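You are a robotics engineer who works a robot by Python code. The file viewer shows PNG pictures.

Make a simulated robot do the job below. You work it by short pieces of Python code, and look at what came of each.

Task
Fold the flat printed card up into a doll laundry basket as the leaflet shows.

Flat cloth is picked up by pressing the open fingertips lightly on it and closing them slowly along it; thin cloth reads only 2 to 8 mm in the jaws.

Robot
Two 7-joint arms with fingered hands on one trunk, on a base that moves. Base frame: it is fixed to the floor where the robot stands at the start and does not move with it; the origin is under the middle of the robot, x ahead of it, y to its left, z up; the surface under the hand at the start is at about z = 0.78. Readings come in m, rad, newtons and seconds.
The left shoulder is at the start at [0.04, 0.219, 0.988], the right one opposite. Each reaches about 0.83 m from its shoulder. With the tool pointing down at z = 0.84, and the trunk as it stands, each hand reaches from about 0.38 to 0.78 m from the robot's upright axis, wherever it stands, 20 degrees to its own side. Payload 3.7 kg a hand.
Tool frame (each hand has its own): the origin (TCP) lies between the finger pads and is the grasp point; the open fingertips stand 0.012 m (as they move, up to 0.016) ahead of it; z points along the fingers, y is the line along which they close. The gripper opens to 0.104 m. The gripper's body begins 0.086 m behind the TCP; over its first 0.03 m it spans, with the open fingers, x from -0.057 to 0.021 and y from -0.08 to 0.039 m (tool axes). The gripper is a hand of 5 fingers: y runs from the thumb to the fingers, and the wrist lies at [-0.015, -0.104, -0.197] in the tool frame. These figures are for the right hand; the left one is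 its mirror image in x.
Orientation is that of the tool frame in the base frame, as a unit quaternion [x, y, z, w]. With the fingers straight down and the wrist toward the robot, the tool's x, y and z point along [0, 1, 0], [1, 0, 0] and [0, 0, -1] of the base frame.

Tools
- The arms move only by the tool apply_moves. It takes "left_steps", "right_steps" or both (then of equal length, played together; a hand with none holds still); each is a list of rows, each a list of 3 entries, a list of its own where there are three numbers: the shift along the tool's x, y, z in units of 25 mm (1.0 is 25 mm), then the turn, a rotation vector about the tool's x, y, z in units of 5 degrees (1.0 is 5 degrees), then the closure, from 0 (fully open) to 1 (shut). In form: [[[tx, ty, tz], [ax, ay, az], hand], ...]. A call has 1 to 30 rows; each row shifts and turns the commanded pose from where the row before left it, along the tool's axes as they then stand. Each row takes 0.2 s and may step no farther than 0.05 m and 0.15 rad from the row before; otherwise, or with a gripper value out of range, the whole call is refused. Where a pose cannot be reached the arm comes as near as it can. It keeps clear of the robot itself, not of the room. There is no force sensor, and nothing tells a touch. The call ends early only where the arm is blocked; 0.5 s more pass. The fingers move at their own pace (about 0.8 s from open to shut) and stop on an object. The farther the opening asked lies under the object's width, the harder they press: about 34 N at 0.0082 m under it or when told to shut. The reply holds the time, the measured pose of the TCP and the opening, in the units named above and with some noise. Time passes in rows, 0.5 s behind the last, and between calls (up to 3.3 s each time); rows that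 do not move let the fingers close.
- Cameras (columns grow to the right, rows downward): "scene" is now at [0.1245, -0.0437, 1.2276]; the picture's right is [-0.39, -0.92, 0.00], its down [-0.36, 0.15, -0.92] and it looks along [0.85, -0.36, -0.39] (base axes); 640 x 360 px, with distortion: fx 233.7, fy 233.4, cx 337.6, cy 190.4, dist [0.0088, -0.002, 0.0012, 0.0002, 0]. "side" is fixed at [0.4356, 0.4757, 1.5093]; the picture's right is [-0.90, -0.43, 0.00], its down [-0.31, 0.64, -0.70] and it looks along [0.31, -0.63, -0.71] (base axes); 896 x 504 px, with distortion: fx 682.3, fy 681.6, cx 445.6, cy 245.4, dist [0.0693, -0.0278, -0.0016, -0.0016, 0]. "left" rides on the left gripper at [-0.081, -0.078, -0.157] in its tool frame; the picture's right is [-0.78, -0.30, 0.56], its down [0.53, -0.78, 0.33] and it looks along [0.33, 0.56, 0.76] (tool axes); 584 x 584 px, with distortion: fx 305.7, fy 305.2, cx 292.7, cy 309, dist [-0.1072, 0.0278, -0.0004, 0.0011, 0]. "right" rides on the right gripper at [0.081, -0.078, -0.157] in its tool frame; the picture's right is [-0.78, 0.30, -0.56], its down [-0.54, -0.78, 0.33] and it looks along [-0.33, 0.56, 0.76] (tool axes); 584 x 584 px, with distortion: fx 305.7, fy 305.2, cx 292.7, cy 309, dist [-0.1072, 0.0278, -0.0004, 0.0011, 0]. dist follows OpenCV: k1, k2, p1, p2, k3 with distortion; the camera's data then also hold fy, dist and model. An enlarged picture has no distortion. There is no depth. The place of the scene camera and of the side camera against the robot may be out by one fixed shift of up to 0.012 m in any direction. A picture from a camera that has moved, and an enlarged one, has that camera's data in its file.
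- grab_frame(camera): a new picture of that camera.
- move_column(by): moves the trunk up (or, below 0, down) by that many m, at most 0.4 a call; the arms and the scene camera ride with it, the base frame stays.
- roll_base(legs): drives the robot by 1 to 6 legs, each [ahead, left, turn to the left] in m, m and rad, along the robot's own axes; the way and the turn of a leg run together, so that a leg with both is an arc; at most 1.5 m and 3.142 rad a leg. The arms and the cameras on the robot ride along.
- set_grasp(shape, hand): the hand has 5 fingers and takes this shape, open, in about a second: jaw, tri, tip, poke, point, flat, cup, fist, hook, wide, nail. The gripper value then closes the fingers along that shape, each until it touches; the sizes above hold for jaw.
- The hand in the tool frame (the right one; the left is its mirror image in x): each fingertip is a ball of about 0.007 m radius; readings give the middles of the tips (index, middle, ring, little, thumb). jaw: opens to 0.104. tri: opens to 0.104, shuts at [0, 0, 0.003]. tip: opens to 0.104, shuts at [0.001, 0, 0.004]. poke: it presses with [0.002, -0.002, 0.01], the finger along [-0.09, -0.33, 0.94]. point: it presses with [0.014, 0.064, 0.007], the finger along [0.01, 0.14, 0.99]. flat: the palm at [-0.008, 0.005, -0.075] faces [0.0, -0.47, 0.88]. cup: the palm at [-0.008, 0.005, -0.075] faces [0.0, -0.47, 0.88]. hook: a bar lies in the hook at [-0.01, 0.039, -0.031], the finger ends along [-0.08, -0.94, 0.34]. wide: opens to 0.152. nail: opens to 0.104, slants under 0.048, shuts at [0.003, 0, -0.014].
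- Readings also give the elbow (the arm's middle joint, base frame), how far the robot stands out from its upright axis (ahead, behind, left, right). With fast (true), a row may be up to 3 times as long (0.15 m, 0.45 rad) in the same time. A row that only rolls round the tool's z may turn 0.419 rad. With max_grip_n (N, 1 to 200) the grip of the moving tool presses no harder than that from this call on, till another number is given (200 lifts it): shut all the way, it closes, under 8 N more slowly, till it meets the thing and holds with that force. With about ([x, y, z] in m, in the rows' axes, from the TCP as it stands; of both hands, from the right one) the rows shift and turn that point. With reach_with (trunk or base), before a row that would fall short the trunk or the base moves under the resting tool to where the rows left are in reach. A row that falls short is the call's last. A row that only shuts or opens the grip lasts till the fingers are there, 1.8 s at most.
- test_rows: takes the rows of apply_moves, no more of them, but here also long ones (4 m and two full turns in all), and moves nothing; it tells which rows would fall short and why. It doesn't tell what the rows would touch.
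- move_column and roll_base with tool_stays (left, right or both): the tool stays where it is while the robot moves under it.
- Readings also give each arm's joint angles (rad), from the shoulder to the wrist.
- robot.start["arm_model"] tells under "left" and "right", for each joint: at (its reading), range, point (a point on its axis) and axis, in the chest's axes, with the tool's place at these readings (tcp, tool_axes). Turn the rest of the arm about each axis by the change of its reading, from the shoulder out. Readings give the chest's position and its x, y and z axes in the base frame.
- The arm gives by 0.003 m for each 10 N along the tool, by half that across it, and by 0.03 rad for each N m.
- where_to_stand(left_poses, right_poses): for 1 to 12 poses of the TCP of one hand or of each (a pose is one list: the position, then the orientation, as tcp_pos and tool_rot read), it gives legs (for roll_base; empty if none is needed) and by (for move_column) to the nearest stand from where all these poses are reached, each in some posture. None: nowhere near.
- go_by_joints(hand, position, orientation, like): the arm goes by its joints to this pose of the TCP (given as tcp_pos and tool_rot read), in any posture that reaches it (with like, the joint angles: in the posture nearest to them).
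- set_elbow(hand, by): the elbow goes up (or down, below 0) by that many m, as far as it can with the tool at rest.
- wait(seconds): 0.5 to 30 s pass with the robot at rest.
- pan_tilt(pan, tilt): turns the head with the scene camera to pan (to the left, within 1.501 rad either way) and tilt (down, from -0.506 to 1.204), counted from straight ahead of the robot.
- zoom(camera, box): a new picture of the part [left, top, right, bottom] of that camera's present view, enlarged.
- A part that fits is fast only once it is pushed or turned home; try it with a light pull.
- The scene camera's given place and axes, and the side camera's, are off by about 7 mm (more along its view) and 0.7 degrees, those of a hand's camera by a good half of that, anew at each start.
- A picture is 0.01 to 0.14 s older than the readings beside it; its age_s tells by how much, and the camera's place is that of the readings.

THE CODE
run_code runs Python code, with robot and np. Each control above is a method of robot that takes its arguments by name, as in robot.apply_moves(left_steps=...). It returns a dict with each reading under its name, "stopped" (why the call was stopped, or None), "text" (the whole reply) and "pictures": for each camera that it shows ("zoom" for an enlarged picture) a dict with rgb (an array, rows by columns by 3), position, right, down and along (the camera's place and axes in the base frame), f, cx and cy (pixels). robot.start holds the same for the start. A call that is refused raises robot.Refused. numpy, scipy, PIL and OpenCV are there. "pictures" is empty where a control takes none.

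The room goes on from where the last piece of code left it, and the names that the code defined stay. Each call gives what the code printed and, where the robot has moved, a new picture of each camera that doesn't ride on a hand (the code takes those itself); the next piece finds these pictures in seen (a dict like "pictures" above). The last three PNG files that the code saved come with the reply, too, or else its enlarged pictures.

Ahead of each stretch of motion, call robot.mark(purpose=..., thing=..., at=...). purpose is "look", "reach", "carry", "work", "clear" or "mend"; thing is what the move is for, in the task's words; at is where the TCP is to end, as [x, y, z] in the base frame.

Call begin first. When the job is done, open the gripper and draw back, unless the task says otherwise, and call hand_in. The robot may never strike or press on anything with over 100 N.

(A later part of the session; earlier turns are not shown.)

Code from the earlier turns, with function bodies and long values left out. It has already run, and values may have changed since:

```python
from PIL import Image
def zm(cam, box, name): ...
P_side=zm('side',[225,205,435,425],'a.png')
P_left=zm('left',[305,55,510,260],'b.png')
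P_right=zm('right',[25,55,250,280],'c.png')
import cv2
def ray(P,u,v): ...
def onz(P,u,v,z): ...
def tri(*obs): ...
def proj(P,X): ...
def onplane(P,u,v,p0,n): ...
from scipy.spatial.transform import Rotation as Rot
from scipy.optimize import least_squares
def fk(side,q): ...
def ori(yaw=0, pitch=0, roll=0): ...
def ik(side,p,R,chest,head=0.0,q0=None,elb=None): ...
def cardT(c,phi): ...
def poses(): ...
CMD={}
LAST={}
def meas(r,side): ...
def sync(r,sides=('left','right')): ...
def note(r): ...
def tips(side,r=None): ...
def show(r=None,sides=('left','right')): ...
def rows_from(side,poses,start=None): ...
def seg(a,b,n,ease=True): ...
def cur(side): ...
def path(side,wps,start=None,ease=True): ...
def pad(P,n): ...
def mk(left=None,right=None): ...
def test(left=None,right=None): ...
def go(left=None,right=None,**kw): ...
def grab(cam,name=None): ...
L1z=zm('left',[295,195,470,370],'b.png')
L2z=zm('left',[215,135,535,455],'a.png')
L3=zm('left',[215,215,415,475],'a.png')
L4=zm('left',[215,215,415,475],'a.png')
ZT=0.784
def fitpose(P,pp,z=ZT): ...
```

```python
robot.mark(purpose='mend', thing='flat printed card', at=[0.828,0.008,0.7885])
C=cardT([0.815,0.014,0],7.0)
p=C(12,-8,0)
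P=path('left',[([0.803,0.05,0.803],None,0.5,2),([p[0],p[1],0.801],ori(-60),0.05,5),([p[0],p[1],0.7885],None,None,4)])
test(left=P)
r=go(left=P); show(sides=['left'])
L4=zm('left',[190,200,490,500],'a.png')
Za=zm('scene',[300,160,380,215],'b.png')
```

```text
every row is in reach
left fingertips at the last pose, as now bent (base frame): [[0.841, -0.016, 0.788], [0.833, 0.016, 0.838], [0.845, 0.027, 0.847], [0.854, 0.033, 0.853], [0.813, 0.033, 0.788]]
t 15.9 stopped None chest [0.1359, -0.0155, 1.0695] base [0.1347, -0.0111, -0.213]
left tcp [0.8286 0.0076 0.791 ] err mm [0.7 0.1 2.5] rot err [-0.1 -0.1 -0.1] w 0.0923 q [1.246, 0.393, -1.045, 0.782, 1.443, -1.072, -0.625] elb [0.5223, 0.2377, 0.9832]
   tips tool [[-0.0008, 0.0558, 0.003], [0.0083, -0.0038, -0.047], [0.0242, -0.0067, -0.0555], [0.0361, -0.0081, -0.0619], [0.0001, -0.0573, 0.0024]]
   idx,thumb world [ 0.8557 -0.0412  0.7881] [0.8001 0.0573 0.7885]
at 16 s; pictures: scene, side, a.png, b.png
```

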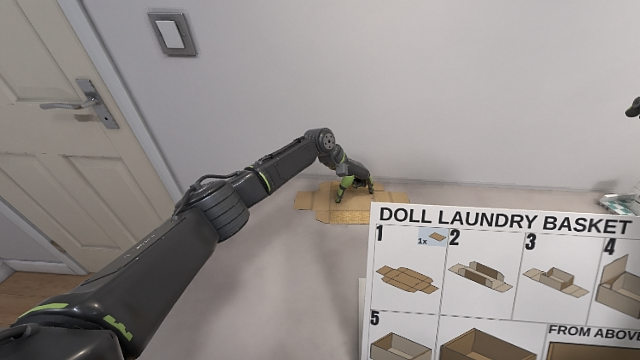

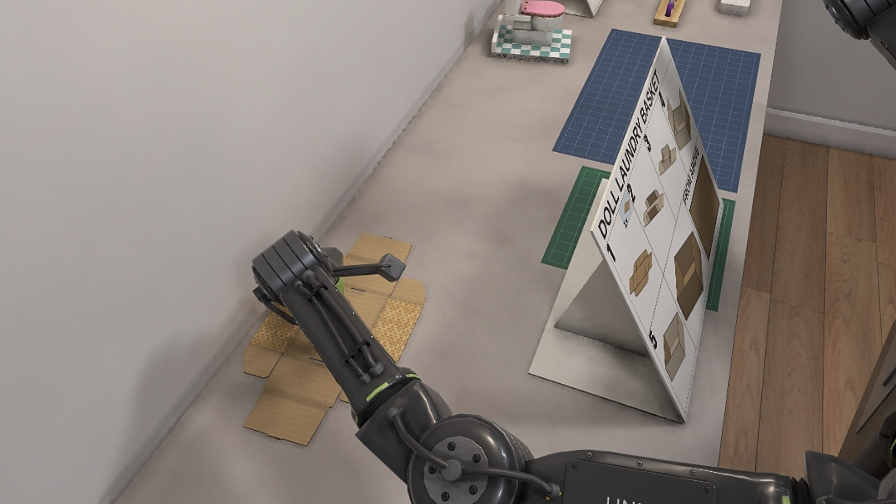

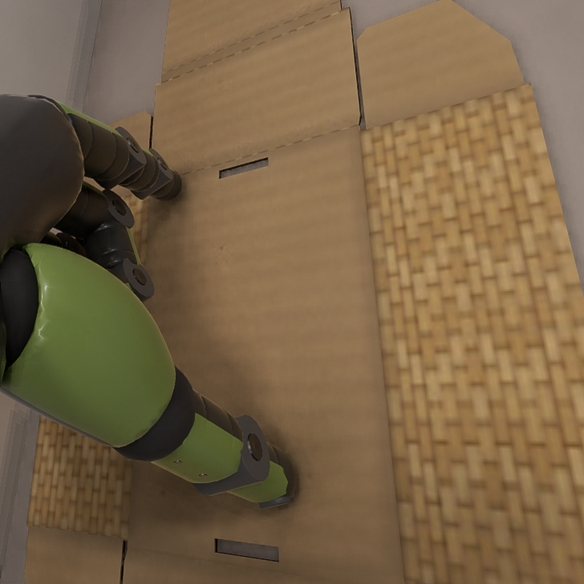

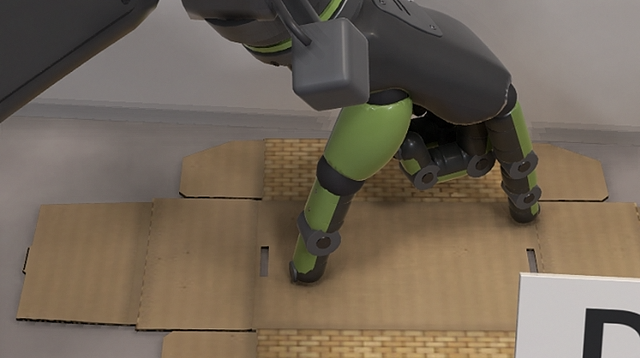

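```python
ZT=0.7815
robot.mark(purpose='carry', thing='flat printed card', at=[0.555,0.27,0.7885])
p=CMD['left'][0]
r=go(left=path('left',[(p+[-0.045,0.043,0],None,None,6)])); show(sides=['left'])
L5=zm('left',[190,200,490,500],'a.png')
```

```text
t 18.3 stopped None chest [0.1359, -0.0145, 1.0728] base [0.1347, -0.0111, -0.213]
left tcp [0.7827 0.0508 0.7914] err mm [-0.2  0.3  2.9] rot err [-0.5 -0.5  0. ] w 0.0869 q [1.143, 0.637, -1.056, 1.175, 1.44, -1.054, -0.468] elb [0.4952, 0.312, 0.9733]
   tips tool [[-0.0003, 0.0482, 0.0056], [0.0083, -0.0038, -0.047], [0.0242, -0.0067, -0.0555], [0.0361, -0.0081, -0.0619], [-0.0014, -0.053, 0.0012]]
   idx,thumb world [0.8066 0.0089 0.7863] [0.755  0.096  0.7896]
at 19 s; pictures: scene, side, a.png
```

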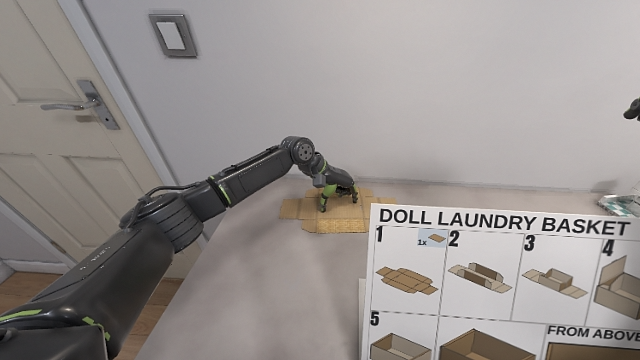

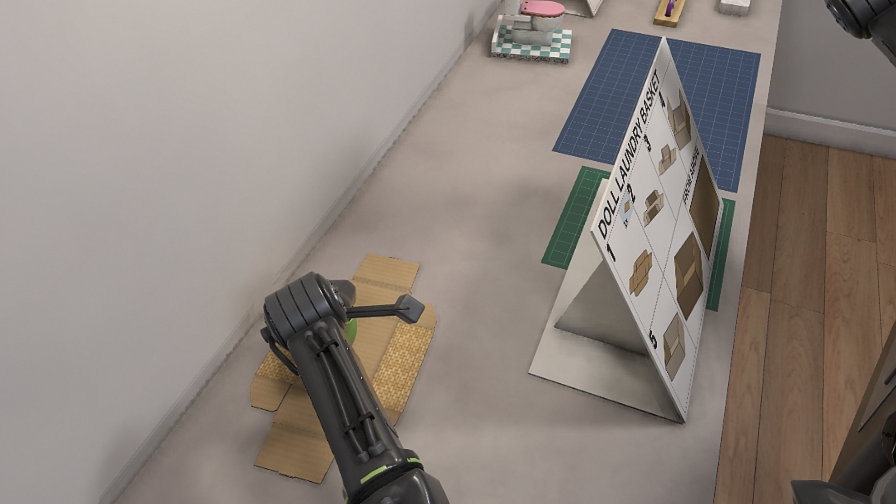

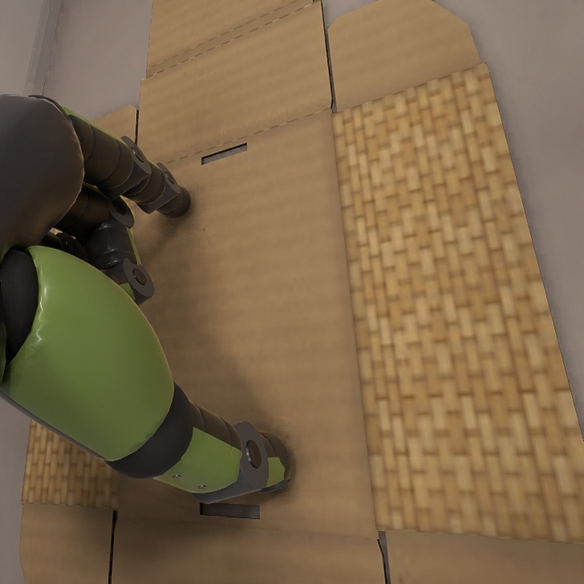

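```python
print(fitpose(L4,[((-46.5,-66.5),(361,127)),((0,-63),(244,168)),((0,63),(247,550)),((46.5,66.5),(125,541)),((-97,-65.5),(531,82))],ZT))
print(fitpose(L5,[((-46.5,-66.5),(333,110)),((0,-63),(224,153)),((0,63),(230,511)),((46.5,66.5),(115,511)),((-97,-65.5),(486,62)),((-46.5,66.5),(381,533))],ZT))
Za=zm('scene',[270,160,380,240],'b.png')
```

```text
(array([0.8152, 0.0133]), np.float64(7.429902738069709), [[-0.3, -0.2], [0.3, -0.2], [0.4, -0.3], [-0.2, 0.7], [-0.1, 0.1]], np.float64(0.997844097166607))
(array([0.7798, 0.047 ]), np.float64(9.224300593017682), [[-0.1, -0.1], [0.0, 0.3], [0.4, -0.6], [-0.3, 0.5], [-0.2, -0.1], [0.1, 0.0]], np.float64(1.0003633215769718))
at 21 s; pictures: b.png
```

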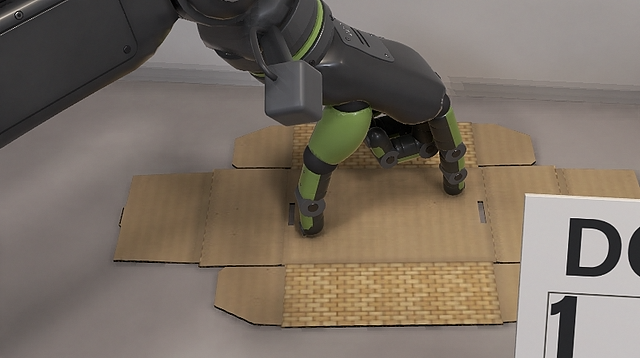

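```python
g=robot.grab_frame(camera='left'); print(g.keys()); print(g['text'])
t=robot.test_rows(left_steps=[[[0,0,0],[0,0,0],0.05]]); print(t.keys()); print(t['text'])
L6=zm('left',[190,200,490,500],'a.png')
print(fitpose(L6,[((-46.5,-66.5),(333,110)),((0,-63),(224,153)),((0,63),(230,511)),((46.5,66.5),(115,511)),((-97,-65.5),(486,62)),((-46.5,66.5),(381,533))],ZT))
```

```text
dict_keys(['stopped', 'text', 'taken', 'pictures'])
taken
dict_keys(['stopped', 'text', 'every row is in reach', 'left fingertips at the last pose, as now bent (base frame)', 'pictures'])
every row is in reach
left fingertips at the last pose, as now bent (base frame): [[0.807, 0.009, 0.786], [0.788, 0.059, 0.838], [0.8, 0.07, 0.847], [0.809, 0.076, 0.853], [0.755, 0.097, 0.789]]
(array([0.78  , 0.0475]), np.float64(9.283688507795603), [[-0.1, -0.0], [0.0, 0.3], [0.4, -0.7], [-0.3, 0.4], [-0.2, 0.0], [0.1, -0.0]], np.float64(1.0008978483673916))
at 23 s; pictures: scene, side, a.png
```

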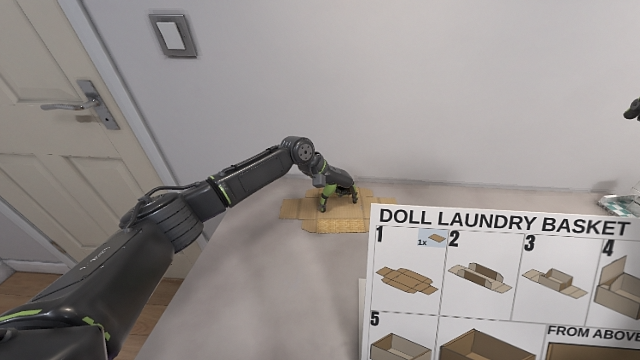

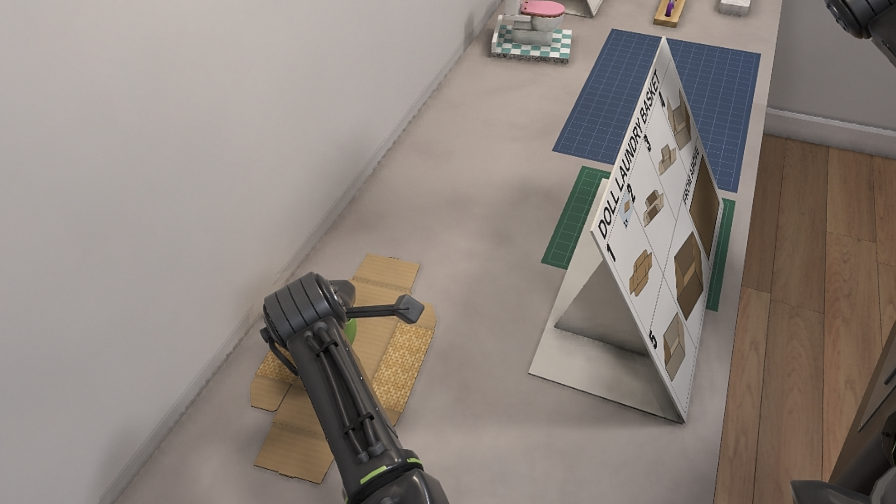

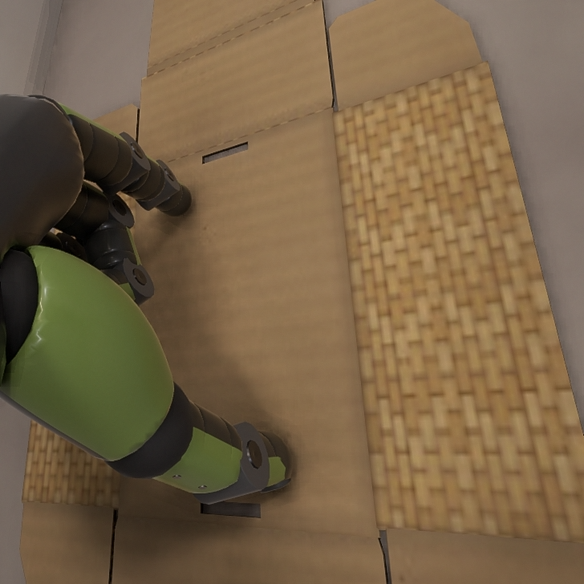

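```python
P=path('left',[([0.675,0.15,0.7885],ori(-66),None,13)])
r=go(left=P); show(sides=['left'])
L5=zm('left',[190,200,490,500],'a.png')
```

```text
t 28.0 stopped None chest [0.1356, -0.0143, 1.0712] base [0.1347, -0.0111, -0.213]
left tcp [0.6752 0.1514 0.792 ] err mm [0.2 1.4 3.5] rot err [-0.7 -0.   0.2] w 0.0907 q [0.939, 1.093, -0.991, 1.681, 1.607, -1.014, -0.52] elb [0.4092, 0.4335, 0.985]
   tips tool [[-0.0003, 0.0482, 0.0056], [0.0083, -0.0038, -0.047], [0.0242, -0.0067, -0.0555], [0.0361, -0.0081, -0.0619], [0.0002, -0.0576, 0.0018]]
   idx,thumb world [0.6947 0.1073 0.7869] [0.6517 0.204  0.7895]
at 28 s; pictures: scene, side, a.png
```

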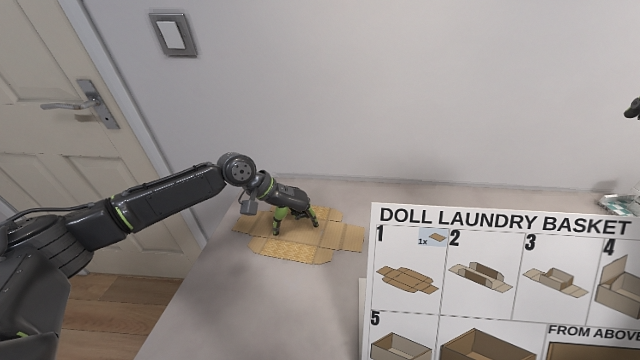

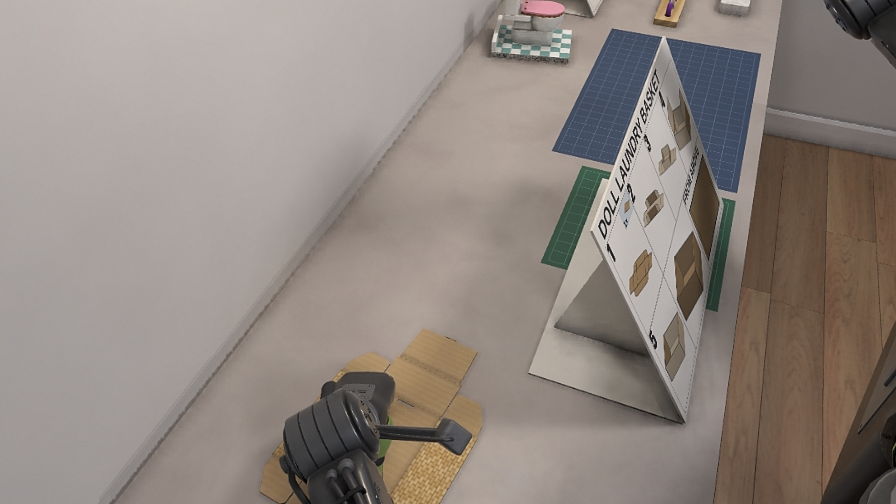

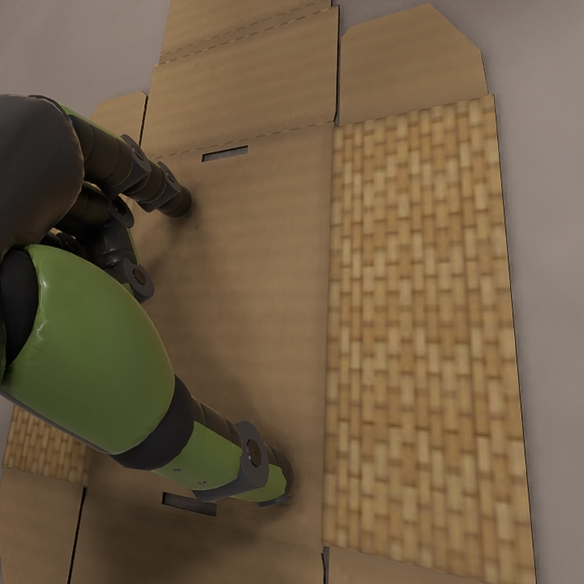

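```python
c,ph,e,s=fitpose(L5,[((-46.5,-66.5),(336,124)),((0,-63),(225,153)),((0,63),(189,503)),((46.5,66.5),(85,488)),((-97,-65.5),(494,95)),((-46.5,66.5),(325,548))],ZT); print(c,ph,e,s)
def tocard(p,c,ph): 
    Rz=Rot.from_euler('z',ph,degrees=True).as_matrix(); return np.round(Rz.T@(np.array(p)-np.array([c[0],c[1],ZT]))*1000,1)
print(tocard(tips('left')[0],c,ph),tocard(tips('left')[4],c,ph),tocard(CMD['left'][0],c,ph))
Sc2=seen['scene']
print('table', onz(Sc2,249,176,.78), onz(Sc2,135,359,.78))
Za=zm('scene',[215,170,385,275],'b.png')
```

```text
[0.6791 0.1466] -3.8479815404064204 [[-0.1, -0.1], [-0.0, 0.3], [0.2, -0.3], [-0.2, 0.2], [-0.1, -0.1], [0.3, -0.1]] 1.0007630212044598
[ 18.3 -38.2   5.4] [-31.1  55.4   8. ] [-4.3  3.1  7. ]
table [0.8778 0.4015 0.78  ] [0.332 0.37  0.78 ]
at 30 s; pictures: b.png
```

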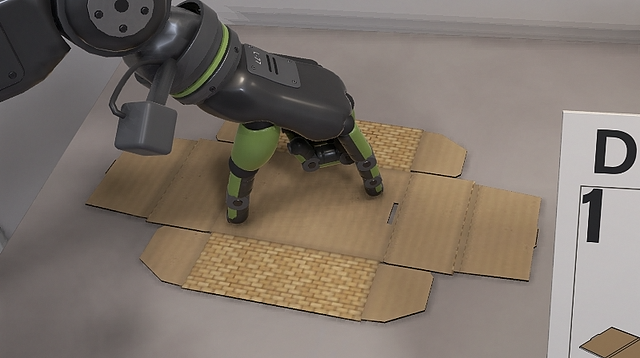

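```python
P=path('left',[([0.648,0.28,0.7885],None,None,11)])
r=go(left=P); show(sides=['left'])
L5=zm('left',[190,200,490,500],'a.png')
L5f=grab('left','b.png')
```

```text
t 33.2 stopped None chest [0.1351, -0.0142, 1.0712] base [0.1347, -0.0111, -0.213]
left tcp [0.6475 0.2787 0.7913] err mm [-0.5 -1.3  2.8] rot err [-0.3 -0.1  0.1] w 0.0885 q [0.766, 1.382, -0.899, 1.623, 1.934, -1.004, -0.915] elb [0.3452, 0.4805, 1.0276]
   tips tool [[-0.0004, 0.0505, 0.0058], [0.0083, -0.0038, -0.047], [0.0242, -0.0067, -0.0555], [0.0361, -0.0081, -0.0619], [-0.0014, -0.0526, 0.0022]]
   idx,thumb world [0.6678 0.2324 0.7858] [0.6247 0.3261 0.7888]
at 34 s; pictures: scene, side, a.png, b.png
```

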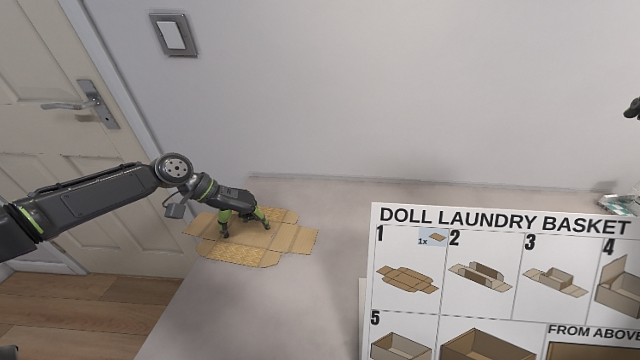

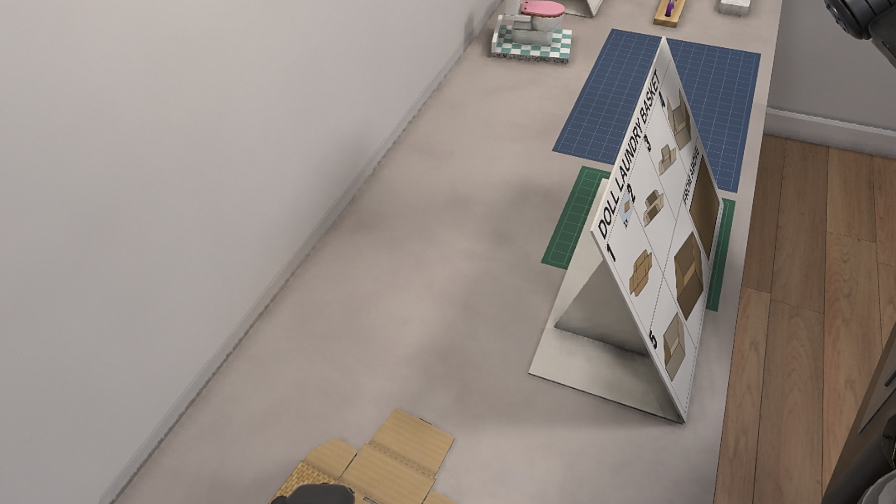

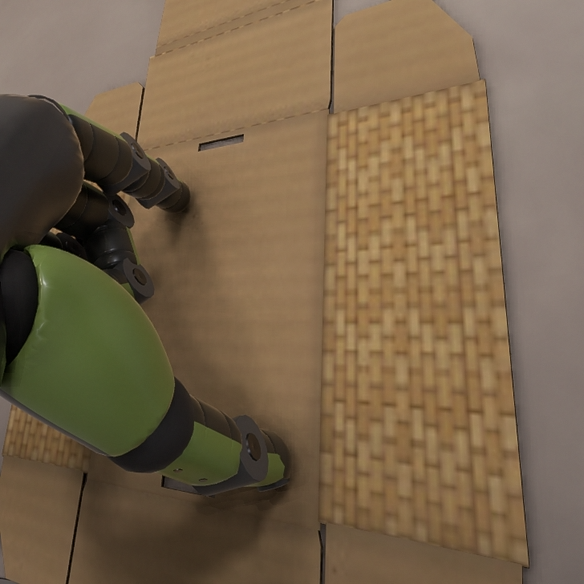

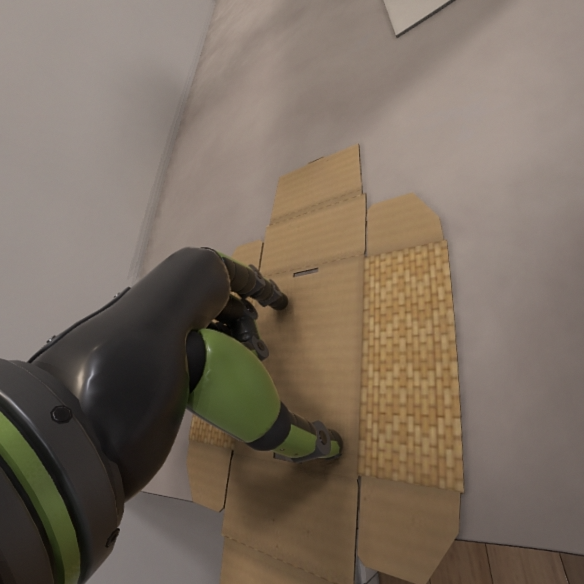

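```python
c,ph,e,s=fitpose(L5,[((-46.5,-66.5),(330,111)),((0,-63),(221,142)),((46.5,66.5),(86,474)),((-97,-65.5),(485,79)),((-46.5,66.5),(322,524)),((-97,65.5),(528,567))],ZT); print(c,ph,e,s)
print(tocard(tips('left')[0],c,ph),tocard(tips('left')[4],c,ph),tocard(CMD['left'][0],c,ph))
print([onz(L5f,*uv,.78) for uv in ((143,491),(190,500),(460,541),(583,556))])
Za=zm('left',[400,470,584,584],'a.png')
```

```text
[0.6526 0.2713] -3.6216314038019752 [[-0.2, -0.3], [0.2, -0.1], [0.6, 0.3], [-0.4, -0.1], [0.2, 0.5], [-0.4, -0.3]] 0.9957354868619157
[ 17.6 -37.8   4.3] [-31.3  53.    7.3] [-5.1  8.4  7. ]
[array([0.8063, 0.3773, 0.78  ]), array([0.7431, 0.373 , 0.78  ]), array([0.5637, 0.3629, 0.78  ]), array([0.5223, 0.36  , 0.78  ])]
at 36 s; pictures: a.png
```

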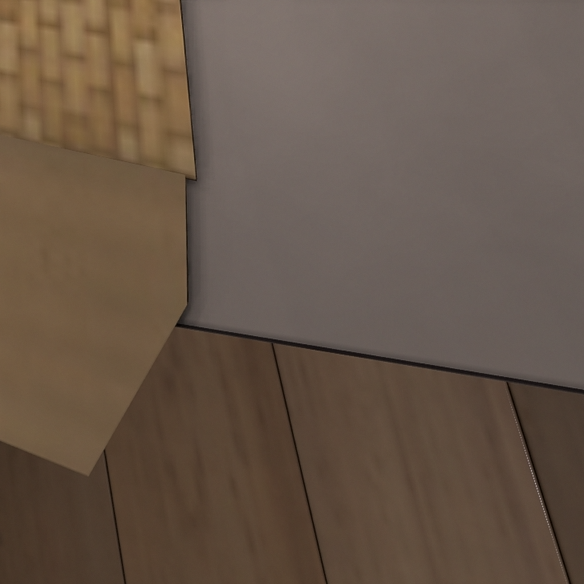

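```python
robot.mark(purpose='carry', thing='flat printed card', at=[0.53,0.285,0.7885])
P=path('left',[([0.53,0.285,0.7883],ori(-58,0.8),None,11)])
r=go(left=P); show(sides=['left'])
L5=zm('left',[190,200,490,500],'a.png')
```

```text
t 38.6 stopped None chest [0.1348, -0.0133, 1.0719] base [0.1347, -0.0111, -0.213]
left tcp [0.5306 0.2852 0.7914] err mm [0.6 0.2 3.1] rot err [ 0.3 -0.3  0.1] w 0.0842 q [0.686, 1.817, -1.143, 2.101, 2.049, -0.548, -0.841] elb [0.2529, 0.5056, 1.124]
   tips tool [[-0.0005, 0.049, 0.0034], [0.0083, -0.0038, -0.047], [0.0242, -0.0067, -0.0555], [0.0361, -0.0081, -0.0619], [0.0004, -0.0534, 0.0014]]
   idx,thumb world [0.5562 0.2434 0.7886] [0.5026 0.3307 0.7893]
at 39 s; pictures: scene, side, a.png
```

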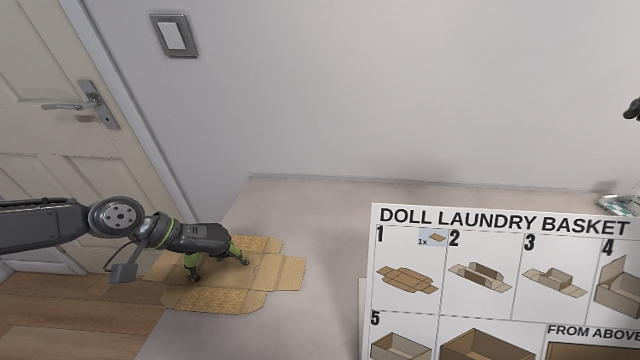

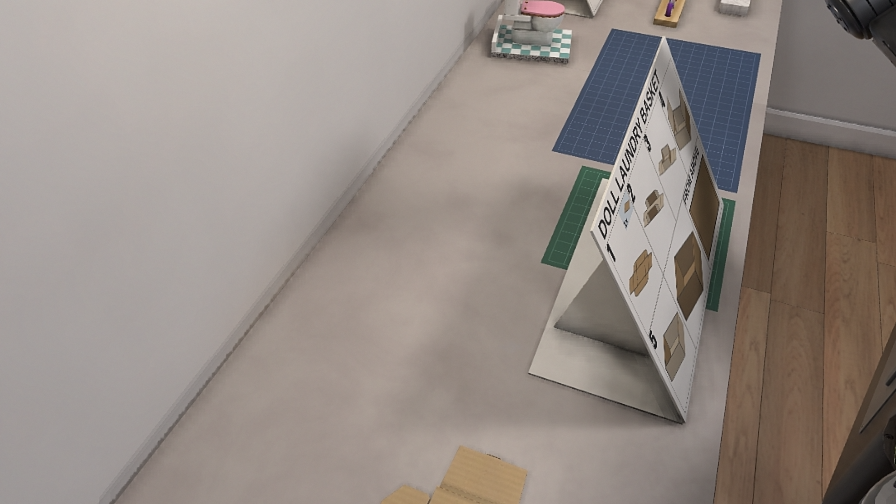

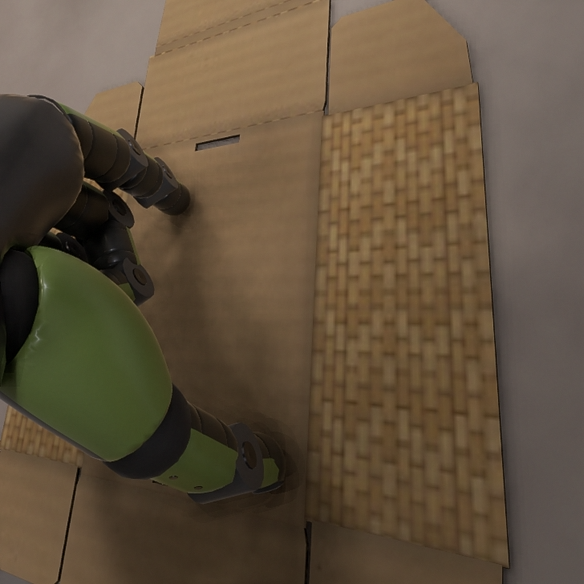

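```python
robot.mark(purpose='carry', thing='flat printed card', at=[0.53,0.285,0.7883])
r=note(robot.roll_base(legs=[[-0.155,0.08,0.0],[-0.19,0.299,-0.137]],tool_stays='left')); print(r['text'])
sync(r,['right']); show()
r=note(robot.pan_tilt(pan=0.08,tilt=0.9))
L5=zm('left',[190,200,490,500],'a.png')
```

```text
clock: 50.1
left_tcp_pos: [0.5311, 0.2812, 0.7917]
left_tool_rot: [0.961, 0.277, 0.004, 0.01]
left_gripper_width: 0.0843
left_shape: tip
left_fingertips: [[0.0003, 0.0455, 0.0056], [0.0083, -0.0038, -0.047], [0.0242, -0.0067, -0.0555], [0.0361, -0.0081, -0.0619], [-0.0029, -0.0531, 0.0026]]
left_joint angles: [1.164, 0.353, -1.059, 1.14, 1.077, -1.047, -0.014]
left_elbow: [0.3136, 0.6166, 0.957]
right_tcp_pos: [0.3063, 0.0193, 1.1447]
right_tool_rot: [0.819, 0.574, 0.0, -0.002]
right_gripper_width: 0.1034
right_shape: jaw
right_fingertips: [[0.0057, 0.0578, 0.0022], [-0.0119, 0.0593, 0.0037], [-0.0283, 0.0591, -0.0001], [-0.0421, 0.0573, -0.0193], [0.0, -0.0595, 0.002]]
right_joint angles: [1.775, 0.721, -0.897, 1.531, -1.932, 1.908, -2.506]
right_elbow: [0.0243, -0.0527, 1.13]
trunk travel left (down, up): [-0.305, 0.167]
robot x, y, heading: [-0.0985, 0.4353, -0.354]
stands out: [0.698, 0.396, 0.391, 0.497]
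chest position: [-0.0962, 0.4311, 1.0678]
chest axes: [[0.9402, -0.3407, -0.0013], [0.3407, 0.9402, 0.0006], [0.001, -0.0011, 1.0]]
head pan, tilt: [0.349, 0.698]
t 50.1 stopped None chest [-0.0962, 0.4311, 1.0678] base [-0.0985, 0.4353, -0.354]
left tcp [0.5311 0.2812 0.7917] err mm [ 1.1 -3.8  3.4] rot err [-0.3 -0.3  0.2] w 0.0843 q [1.164, 0.353, -1.059, 1.14, 1.077, -1.047, -0.014] elb [0.3136, 0.6166, 0.957]
   tips tool [[0.0003, 0.0455, 0.0056], [0.0083, -0.0038, -0.047], [0.0242, -0.0067, -0.0555], [0.0361, -0.0081, -0.0619], [-0.0029, -0.0531, 0.0026]]
   idx,thumb world [0.5556 0.2428 0.7871] [0.5004 0.3246 0.788 ]
right tcp [0.3063 0.0193 1.1447] err mm [0. 0. 0.] rot err [0. 0. 0.] w 0.1034 q [1.775, 0.721, -0.897, 1.531, -1.932, 1.908, -2.506] elb [0.0243, -0.0527, 1.13]
   tips tool [[0.0057, 0.0578, 0.0022], [-0.0119, 0.0593, 0.0037], [-0.0283, 0.0591, -0.0001], [-0.0421, 0.0573, -0.0193], [0.0, -0.0595, 0.002]]
   idx,thumb world [0.3626 0.0049 1.1423] [0.2504 0.0396 1.1429]
at 51 s; pictures: scene, side, a.png
```

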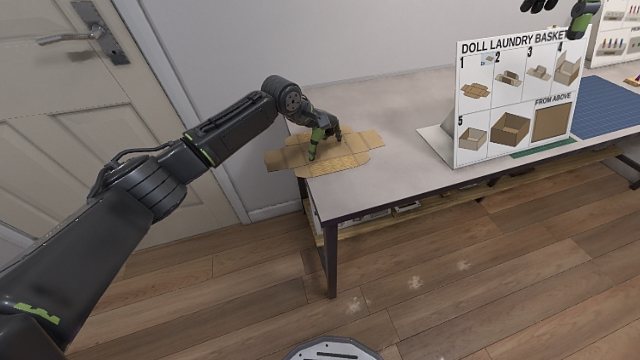

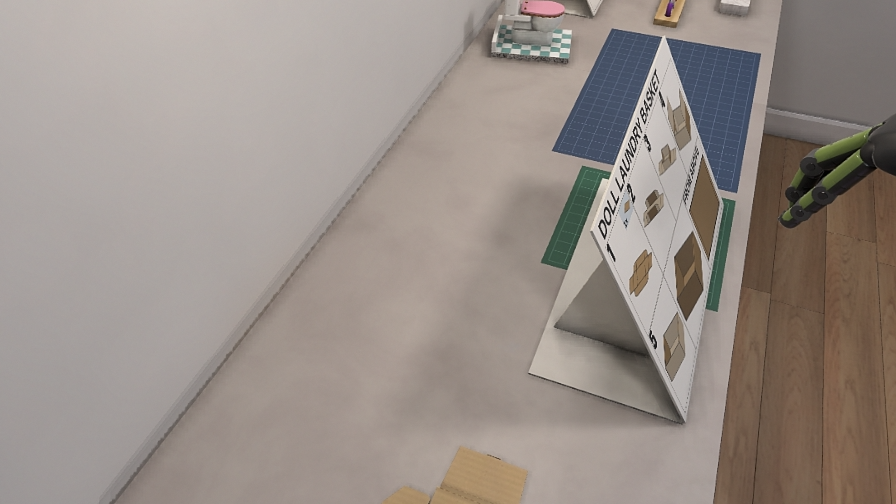

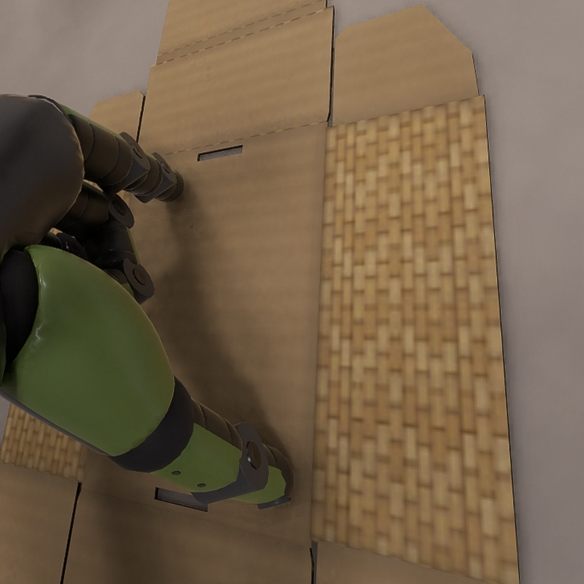

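```python
show()
c,ph,e,s=fitpose(L5,[((-46.5,-66.5),(329,124)),((0,-63),(220,153)),((46.5,66.5),(79,483)),((-97,-65.5),(484,95)),((-46.5,66.5),(313,541))],ZT); print(c,ph,e,s)
print(tocard(tips('left')[0],c,ph),tocard(tips('left')[4],c,ph),tocard(CMD['left'][0],c,ph))
L5f=grab('left','b.png')
Za=zm('scene',[250,110,440,235],'a.png')
R1=grab('right','c.png')
```

```text
t 51.4 stopped None chest [-0.0965, 0.4321, 1.0663] base [-0.0985, 0.4352, -0.354]
left tcp [0.5308 0.2811 0.7935] err mm [ 0.8 -3.9  5.2] rot err [-0.3 -0.1  0.2] w 0.0939 q [1.164, 0.353, -1.059, 1.14, 1.077, -1.051, -0.012] elb [0.3136, 0.6166, 0.957]
   tips tool [[0.0, 0.0559, 0.0035], [0.0083, -0.0038, -0.047], [0.0242, -0.0067, -0.0555], [0.0361, -0.0081, -0.0619], [-0.0001, -0.0561, 0.0016]]
   idx,thumb world [0.5606 0.2337 0.791 ] [0.5009 0.3285 0.7909]
right tcp [0.3068 0.0189 1.1446] err mm [ 0.5 -0.4 -0.1] rot err [0. 0. 0.] w 0.1034 q [1.775, 0.723, -0.895, 1.534, -1.932, 1.909, -2.505] elb [0.0225, -0.055, 1.13]
   tips tool [[0.0057, 0.0578, 0.0022], [-0.0119, 0.0593, 0.0037], [-0.0283, 0.0591, -0.0001], [-0.0421, 0.0573, -0.0193], [0.0, -0.0595, 0.002]]
   idx,thumb world [0.3631 0.0045 1.1422] [0.2509 0.0392 1.1428]
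[0.5393 0.2783] 3.7950118272963618 [[-0.0, -0.4], [0.2, -0.2], [-0.2, 0.3], [-0.3, -0.1], [0.2, 0.5]] 0.9967327330220627
[ 18.3 -45.9   9.5] [-35.   52.6   9.4] [-8.8  7.3  6.8]
at 51 s; pictures: b.png, a.png, c.png
```

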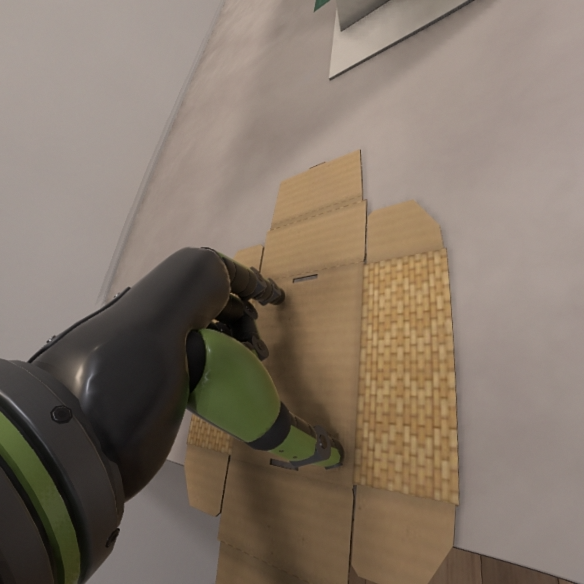

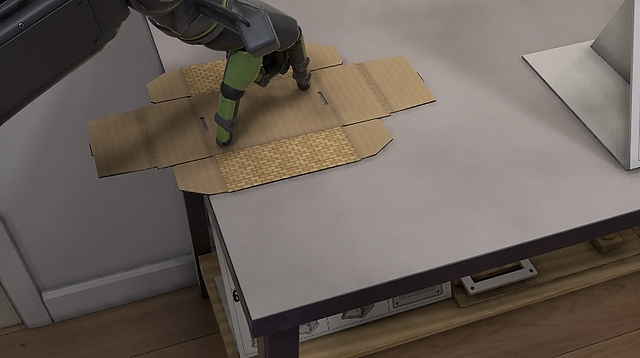

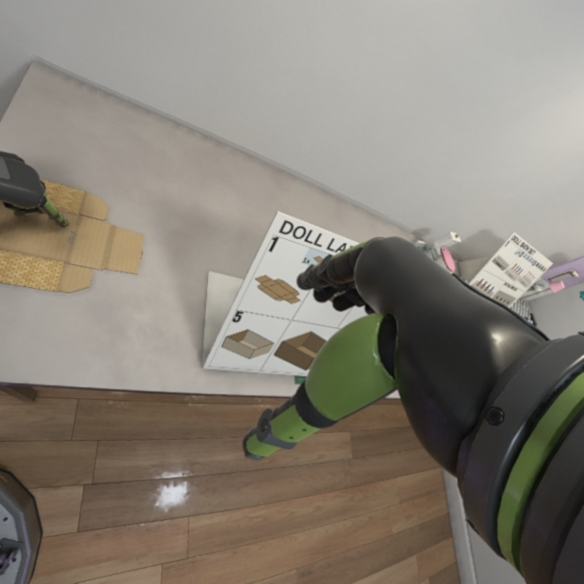

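```python
sync(LAST)
Zc=zm('scene',[258,115,392,190],'a.png')
Zr=zm('right',[0,160,160,320],'b.png')
Zl=zm('left',[240,140,480,380],'c.png')
```

```text
at 51 s; pictures: a.png, b.png, c.png
```

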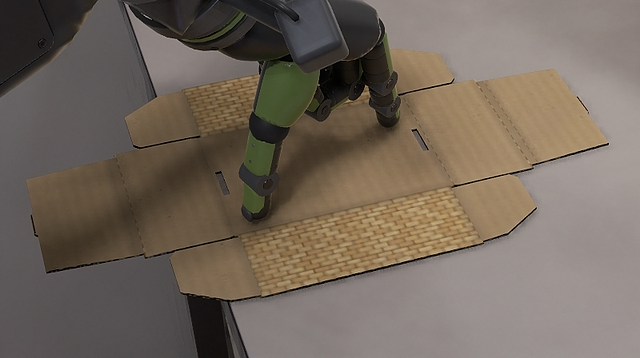

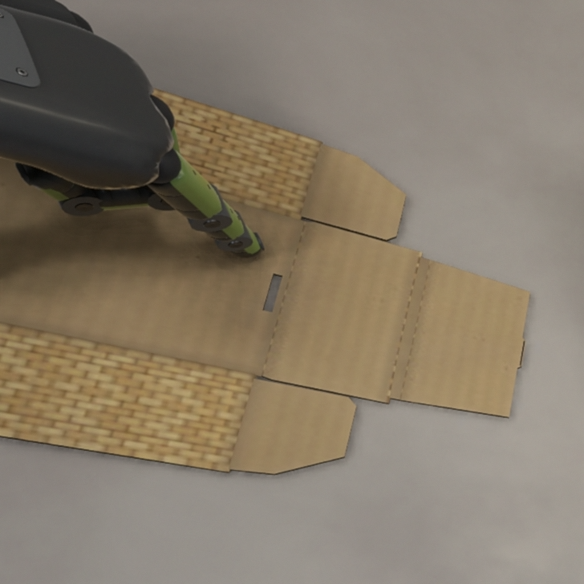

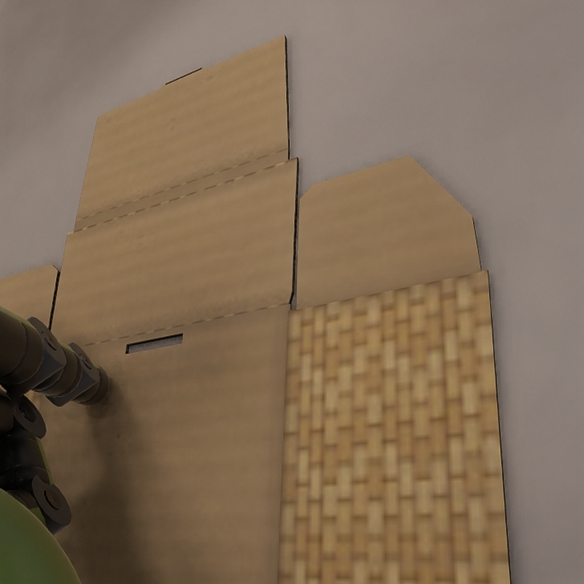

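```python
CORR={k:np.zeros(6) for k in ('left','right','scene','side')}
def fix(P,cam,x=None):
    x=CORR[cam] if x is None else x
    B=np.stack([P['right'],P['down'],P['along']],1)
    B2=B@Rot.from_rotvec(x[3:]).as_matrix()
    Q=dict(P); Q['position']=P['position']+B@x[:3]; Q['right'],Q['down'],Q['along']=B2.T
    return Q
K_={'fnL':(-46.5,66.5),'ffL':(46.5,66.5),'fnR':(-46.5,-66.5),'ffR':(46.5,-66.5),'pLn':(-40.4,174),'pLf':(40.4,174),'pRn':(-40.4,-174),'pRf':(40.4,-174),'sL':(0,63),'sR':(0,-63),'eLn':(-80,106.5),'eRn':(-80,-106.5),'wnL':(-97,65.5),'wnR':(-97,-65.5),'tRn':(-46.5,-119.5),'tRf':(46.5,-119.5),'wfR':(97,-65.5)}
names=['fnL','ffL','fnR','ffR','pLn','pLf','pRn','pRf','sL','sR','eLn','eRn']
OBS=[]
for n,(k,(a,b,c_)) in zip(names,pts_.items() if 'pts_' in globals() else {'floor near L':((475,334),(203,409),(205,271)),
'floor far L':((333,284),(139,343),(283,202)),'floor near R':((578,169),(384,258),(398,395)),'floor far R':((442,132),(293,205),(451,320)),
'flap L near':((368,486),(75,509),(24,146)),'flap L far':((236,437),(31,449),(113,91)),'flap R near':((636,58),(542,113),(531,472)),'flap R far':((529,28),(444,77),(565,408)),
'slot L':((405,304),(173,371),(250,238)),'slot R':((506,154),(332,232),(422,354)),'earL near tip':((495,408),(181,477),(103,258)),'earR near tip':((653,142),(484,227),(430,457))}.items()):
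    OBS+=[('side',P_side,0,n,a),('left',P_left,0,n,b),('right',P_right,0,n,c_)]
for n,uv in {'fnL':(228,433),'fnR':(404,250),'ffR':(283,170),'ffL':(131,336),'sR':(336,214),'sL':(180,378),'pRn':(546,90),'pRf':(425,31),'pLn':(92,559),'pLf':(19,469),'eLn':(219,525),'eRn':(512,223)}.items(): OBS.append(('left',L1z,0,n,uv))
for n,uv in {'pRn':(433,32),'pRf':(268,59),'sR':(274,254),'fnR':(385,258),'ffR':(191,239),'eRn':(510,165),'wnR':(543,272),'tRn':(416,140)}.items(): OBS.append(('left',L2z,0,n,uv))
for n,uv in {'pRn':(285,35),'pRf':(98,117),'sR':(154,344),'fnR':(291,306),'eRn':(411,156),'wnR':(487,270),'tRn':(297,158),'tRf':(67,234)}.items(): OBS.append(('left',Zl,1,n,uv))
for n,uv in {'fnR':(329,124),'sR':(220,153),'ffL':(79,483),'wnR':(484,95),'fnL':(313,541)}.items(): OBS.append(('left',L5,1,n,uv))
for n,uv in {'pRn':(510,416),'pRf':(530,292),'sR':(273,293),'fnR':(259,376),'ffR':(304,219),'eRn':(346,457),'wnR':(230,470),'wfR':(322,142)}.items(): OBS.append(('right',Zr,1,n,uv))
for n,uv in {'pRn':(609,143),'pRf':(555,68),'pLn':(46,271),'pLf':(26,179),'sR':(420,139),'sL':(222,183),'fnR':(452,186),'fnL':(239,236),'eRn':(537,207),'wnR':(483,242),'wnL':(260,295),'eLn':(181,292)}.items(): OBS.append(('scene',Zc,1,n,uv))
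cams=['left','right','scene','side']
def resid(x):
    out=[]
    for cam,P,i,n,uv in OBS:
        Q=fix(P,cam,x[6*cams.index(cam):6*cams.index(cam)+6]); cp=x[24+3*i:27+3*i]
        X=cardT([cp[0],cp[1],ZT],cp[2])(*K_[n],0)
        d=np.linalg.norm(X-Q['position'])
        out+=list((proj(Q,X)[0]-uv)/Q['f']*d/0.0007)
    for j,cam in enumerate(cams):
        s=(0.003,0.005) if j<2 else (0.008,0.009)
        out+=list(x[6*j:6*j+3]/s[0])+list(x[6*j+3:6*j+6]/s[1])
    return np.array(out)
sol=least_squares(resid,np.r_[np.zeros(24),0.84,-0.01,3.8,0.539,0.278,3.8])
for j,cam in enumerate(cams): CORR[cam]=sol.x[6*j:6*j+6]; print(cam,np.round(CORR[cam][:3]*1000,1),np.round(np.degrees(CORR[cam][3:]),2))
print(sol.x[24:], np.sqrt((sol.fun**2).mean()), np.abs(sol.fun).max())
Q=fix(Za,'scene'); print('corner',onz(Q,251,319,.78),'front',onz(Q,639,211,.78),'left',onz(Q,207,196,.78), 'leaflet',onz(Q,522,55,.78),onz(Q,630,170,.78))
Q=fix(L5f,'left'); print([onz(Q,*uv,.78) for uv in ((168,460),(454,547),(570,571))], 'leaflet',onz(Q,329,79,.78))
Q=fix(R1,'right'); print([onz(Q,*uv,.78) for uv in ((0,383),(270,395))],'leaflet',onz(Q,208,271,.78),onz(Q,204,368,.78))
print('tips in left cam',proj(fix(L5,'left'),tips('left')[[0,4]]),'scene',proj(fix(Zc,'scene'),tips('left')[[0,4]]),'right',proj(fix(Zr,'right'),tips('left')[[0]]))
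```

```text
left [ 1.8 -1.8  0. ] [-0.07  0.02  0.39]
right [ 1.5  4.3 -4.8] [-0.8  -0.18  0.19]
scene [10.2  0.1 27.5] [ 0.84  0.52 -0.26]
side [ 2.8  1.4 10.4] [0.39 0.   0.05]
[ 0.8385 -0.0164  3.9772  0.538   0.277   3.6764] 1.0369425475085794 3.443390815119325
corner [0.3007 0.3454 0.78  ] front [ 0.3206 -0.0174  0.78  ] left [0.4386 0.3553 0.78  ] leaflet [ 0.5576 -0.0232  0.78  ] [ 0.3682 -0.0388  0.78  ]
[array([0.651 , 0.3664, 0.78  ]), array([0.4382, 0.3537, 0.78  ]), array([0.3996, 0.3483, 0.78  ])] leaflet [ 0.5544 -0.0218  0.78  ]
[array([0.3044, 0.2359, 0.78  ]), array([ 0.3319, -0.1721,  0.78  ])] leaflet [ 0.5553 -0.0215  0.78  ] [ 0.366  -0.0379  0.78  ]
tips in left cam [[159.3858 192.2999]
 [258.6992 486.8181]] scene [[381.7991 113.6478]
 [251.1405 203.9262]] right [[235.1682 237.3451]]
at 51 s; pictures: none, as the robot has not moved
```

```python
def mark_pts(P,X,name,cam=None,r_mm=7):
    im=P['rgb'].copy(); Q=fix(P,cam) if cam else P
    for x in np.atleast_2d(X):
        uv=proj(Q,x)[0]; d=(x-Q['position'])@Q['along']
        cv2.circle(im,(int(round(uv[0])),int(round(uv[1]))),max(2,int(Q['f']*r_mm/1000/d)),(255,0,0),1)
    Image.fromarray(im).save(name)
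Zt1=zm('left',[240,255,340,355],'a.png'); mark_pts(Zt1,tips('left')[[0,4]],'a.png')
Zt2=zm('left',[275,400,375,500],'b.png'); mark_pts(Zt2,tips('left')[[0,4]],'b.png')
Zt3=zm('right',[225,225,475,475],'c.png'); mark_pts(Zt3,tips('right')[[0,1,2,4]],'c.png')
```

```text
at 51 s; pictures: a.png, b.png, c.png
```

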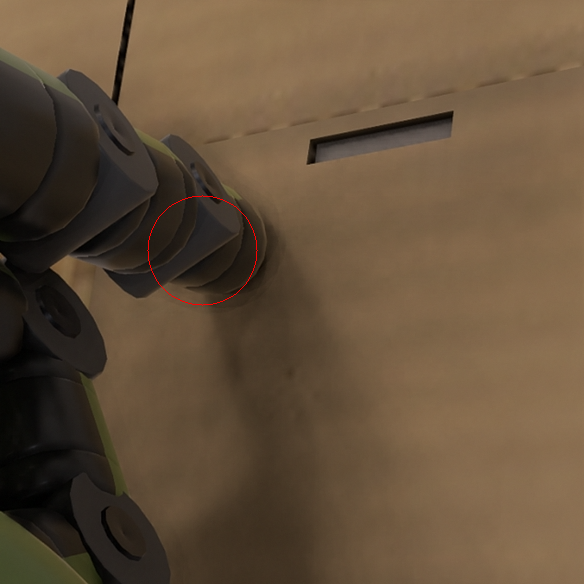

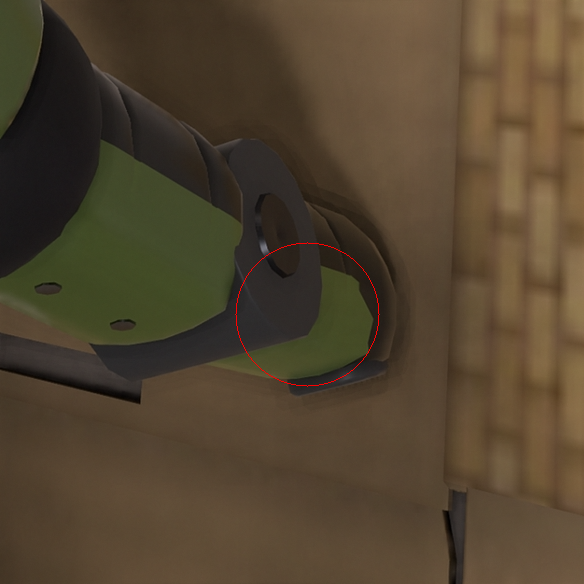

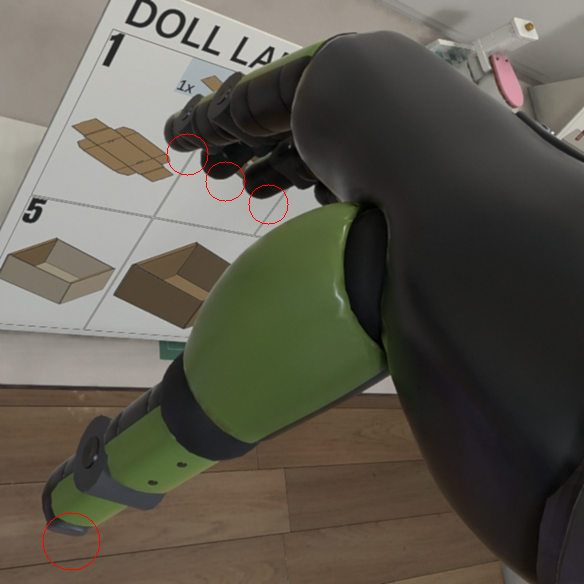

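```python
tl=tips('left'); tr=tips('right')
TOBS=[('left',Zt1,tl[0],(212,238)),('left',Zt2,tl[4],(320,292)),('right',Zt3,tr[0],(186,131)),('right',Zt3,tr[1],(221,159)),('right',Zt3,tr[2],(263,179)),('right',Zt3,tr[4],(71,499)),('scene',Zc,tl[0],(389,117)),('scene',Zc,tl[4],(256,207)),('right',Zr,tl[0],(249,246))]
def resid(x):
    out=[]
    for cam,P,i,n,uv in OBS:
        Q=fix(P,cam,x[6*cams.index(cam):6*cams.index(cam)+6]); cp=x[24+3*i:27+3*i]
        X=cardT([cp[0],cp[1],ZT+x[31+i]],cp[2])(K_[n][0]*x[30],K_[n][1]*x[30],0)
        d=np.linalg.norm(X-Q['position'])
        out+=list((proj(Q,X)[0]-uv)/Q['f']*d/0.001)
    for cam,P,X,uv in TOBS:
        Q=fix(P,cam,x[6*cams.index(cam):6*cams.index(cam)+6]); d=np.linalg.norm(X-Q['position'])
        out+=list((proj(Q,X)[0]-uv)/Q['f']*d/0.0006)
    for j,cam in enumerate(cams):
        s=(0.003,0.005) if j<2 else (0.007,0.009)
        out+=list(x[6*j:6*j+3]/s[0])+list(x[6*j+3:6*j+6]/s[1])
    out+=[x[31]/0.001,x[32]/0.001]
    return np.array(out)
sol=least_squares(resid,np.r_[np.zeros(24),0.84,-0.01,3.8,0.539,0.278,3.8,1,0,0])
for j,cam in enumerate(cams): CORR[cam]=sol.x[6*j:6*j+6]; print(cam,np.round(CORR[cam][:3]*1000,1),np.round(np.degrees(CORR[cam][3:]),2))
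print(sol.x[24:], np.sqrt((sol.fun**2).mean()), np.abs(sol.fun).max(), np.round(sol.fun[2*len(OBS):2*len(OBS)+18],1))
Q=fix(Za,'scene'); print('corner',onz(Q,251,319,.78),'front',onz(Q,639,211,.78),'left',onz(Q,207,196,.78), 'leaflet',onz(Q,522,55,.78),onz(Q,630,170,.78))
Q=fix(L5f,'left'); print([onz(Q,*uv,.78) for uv in ((168,460),(454,547),(570,571))], 'leaflet',onz(Q,329,79,.78))
Q=fix(R1,'right'); print([onz(Q,*uv,.78) for uv in ((0,383),(270,395))],'leaflet',onz(Q,208,271,.78),onz(Q,204,368,.78))
```

```text
left [-0.2  1.9 -2. ] [ 0.01 -0.26  0.14]
right [ 2.4  6.7 -5.9] [-0.23 -0.48  0.24]
scene [10.1 -2.1 24.3] [ 0.73  0.22 -0.51]
side [2.1 1.  2.4] [ 0.34 -0.08 -0.15]
[ 0.8386 -0.0113  4.1952  0.5397  0.2812  3.9899  1.0034  0.0028  0.001 ] 0.8540530729221995 3.605954892396458 [ 0.2 -0.5 -0.8 -1.4 -0.5  0.8  0.8  0.2  0.5  1.4  0.2 -0.6 -0.3 -0.9  2.3 -1.  -3.6 -0.7]
corner [0.3021 0.3479 0.78  ] front [ 0.3241 -0.0169  0.78  ] left [0.4408 0.3588 0.78  ] leaflet [ 0.5622 -0.0208  0.78  ] [ 0.3721 -0.038   0.78  ]
[array([0.6547, 0.372 , 0.78  ]), array([0.4394, 0.358 , 0.78  ]), array([0.4005, 0.3523, 0.78  ])] leaflet [ 0.5596 -0.0235  0.78  ]
[array([0.3051, 0.2387, 0.78  ]), array([ 0.3351, -0.1692,  0.78  ])] leaflet [ 0.5587 -0.018   0.78  ] [ 0.3685 -0.0352  0.78  ]
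at 51 s; pictures: none, as the robot has not moved
```

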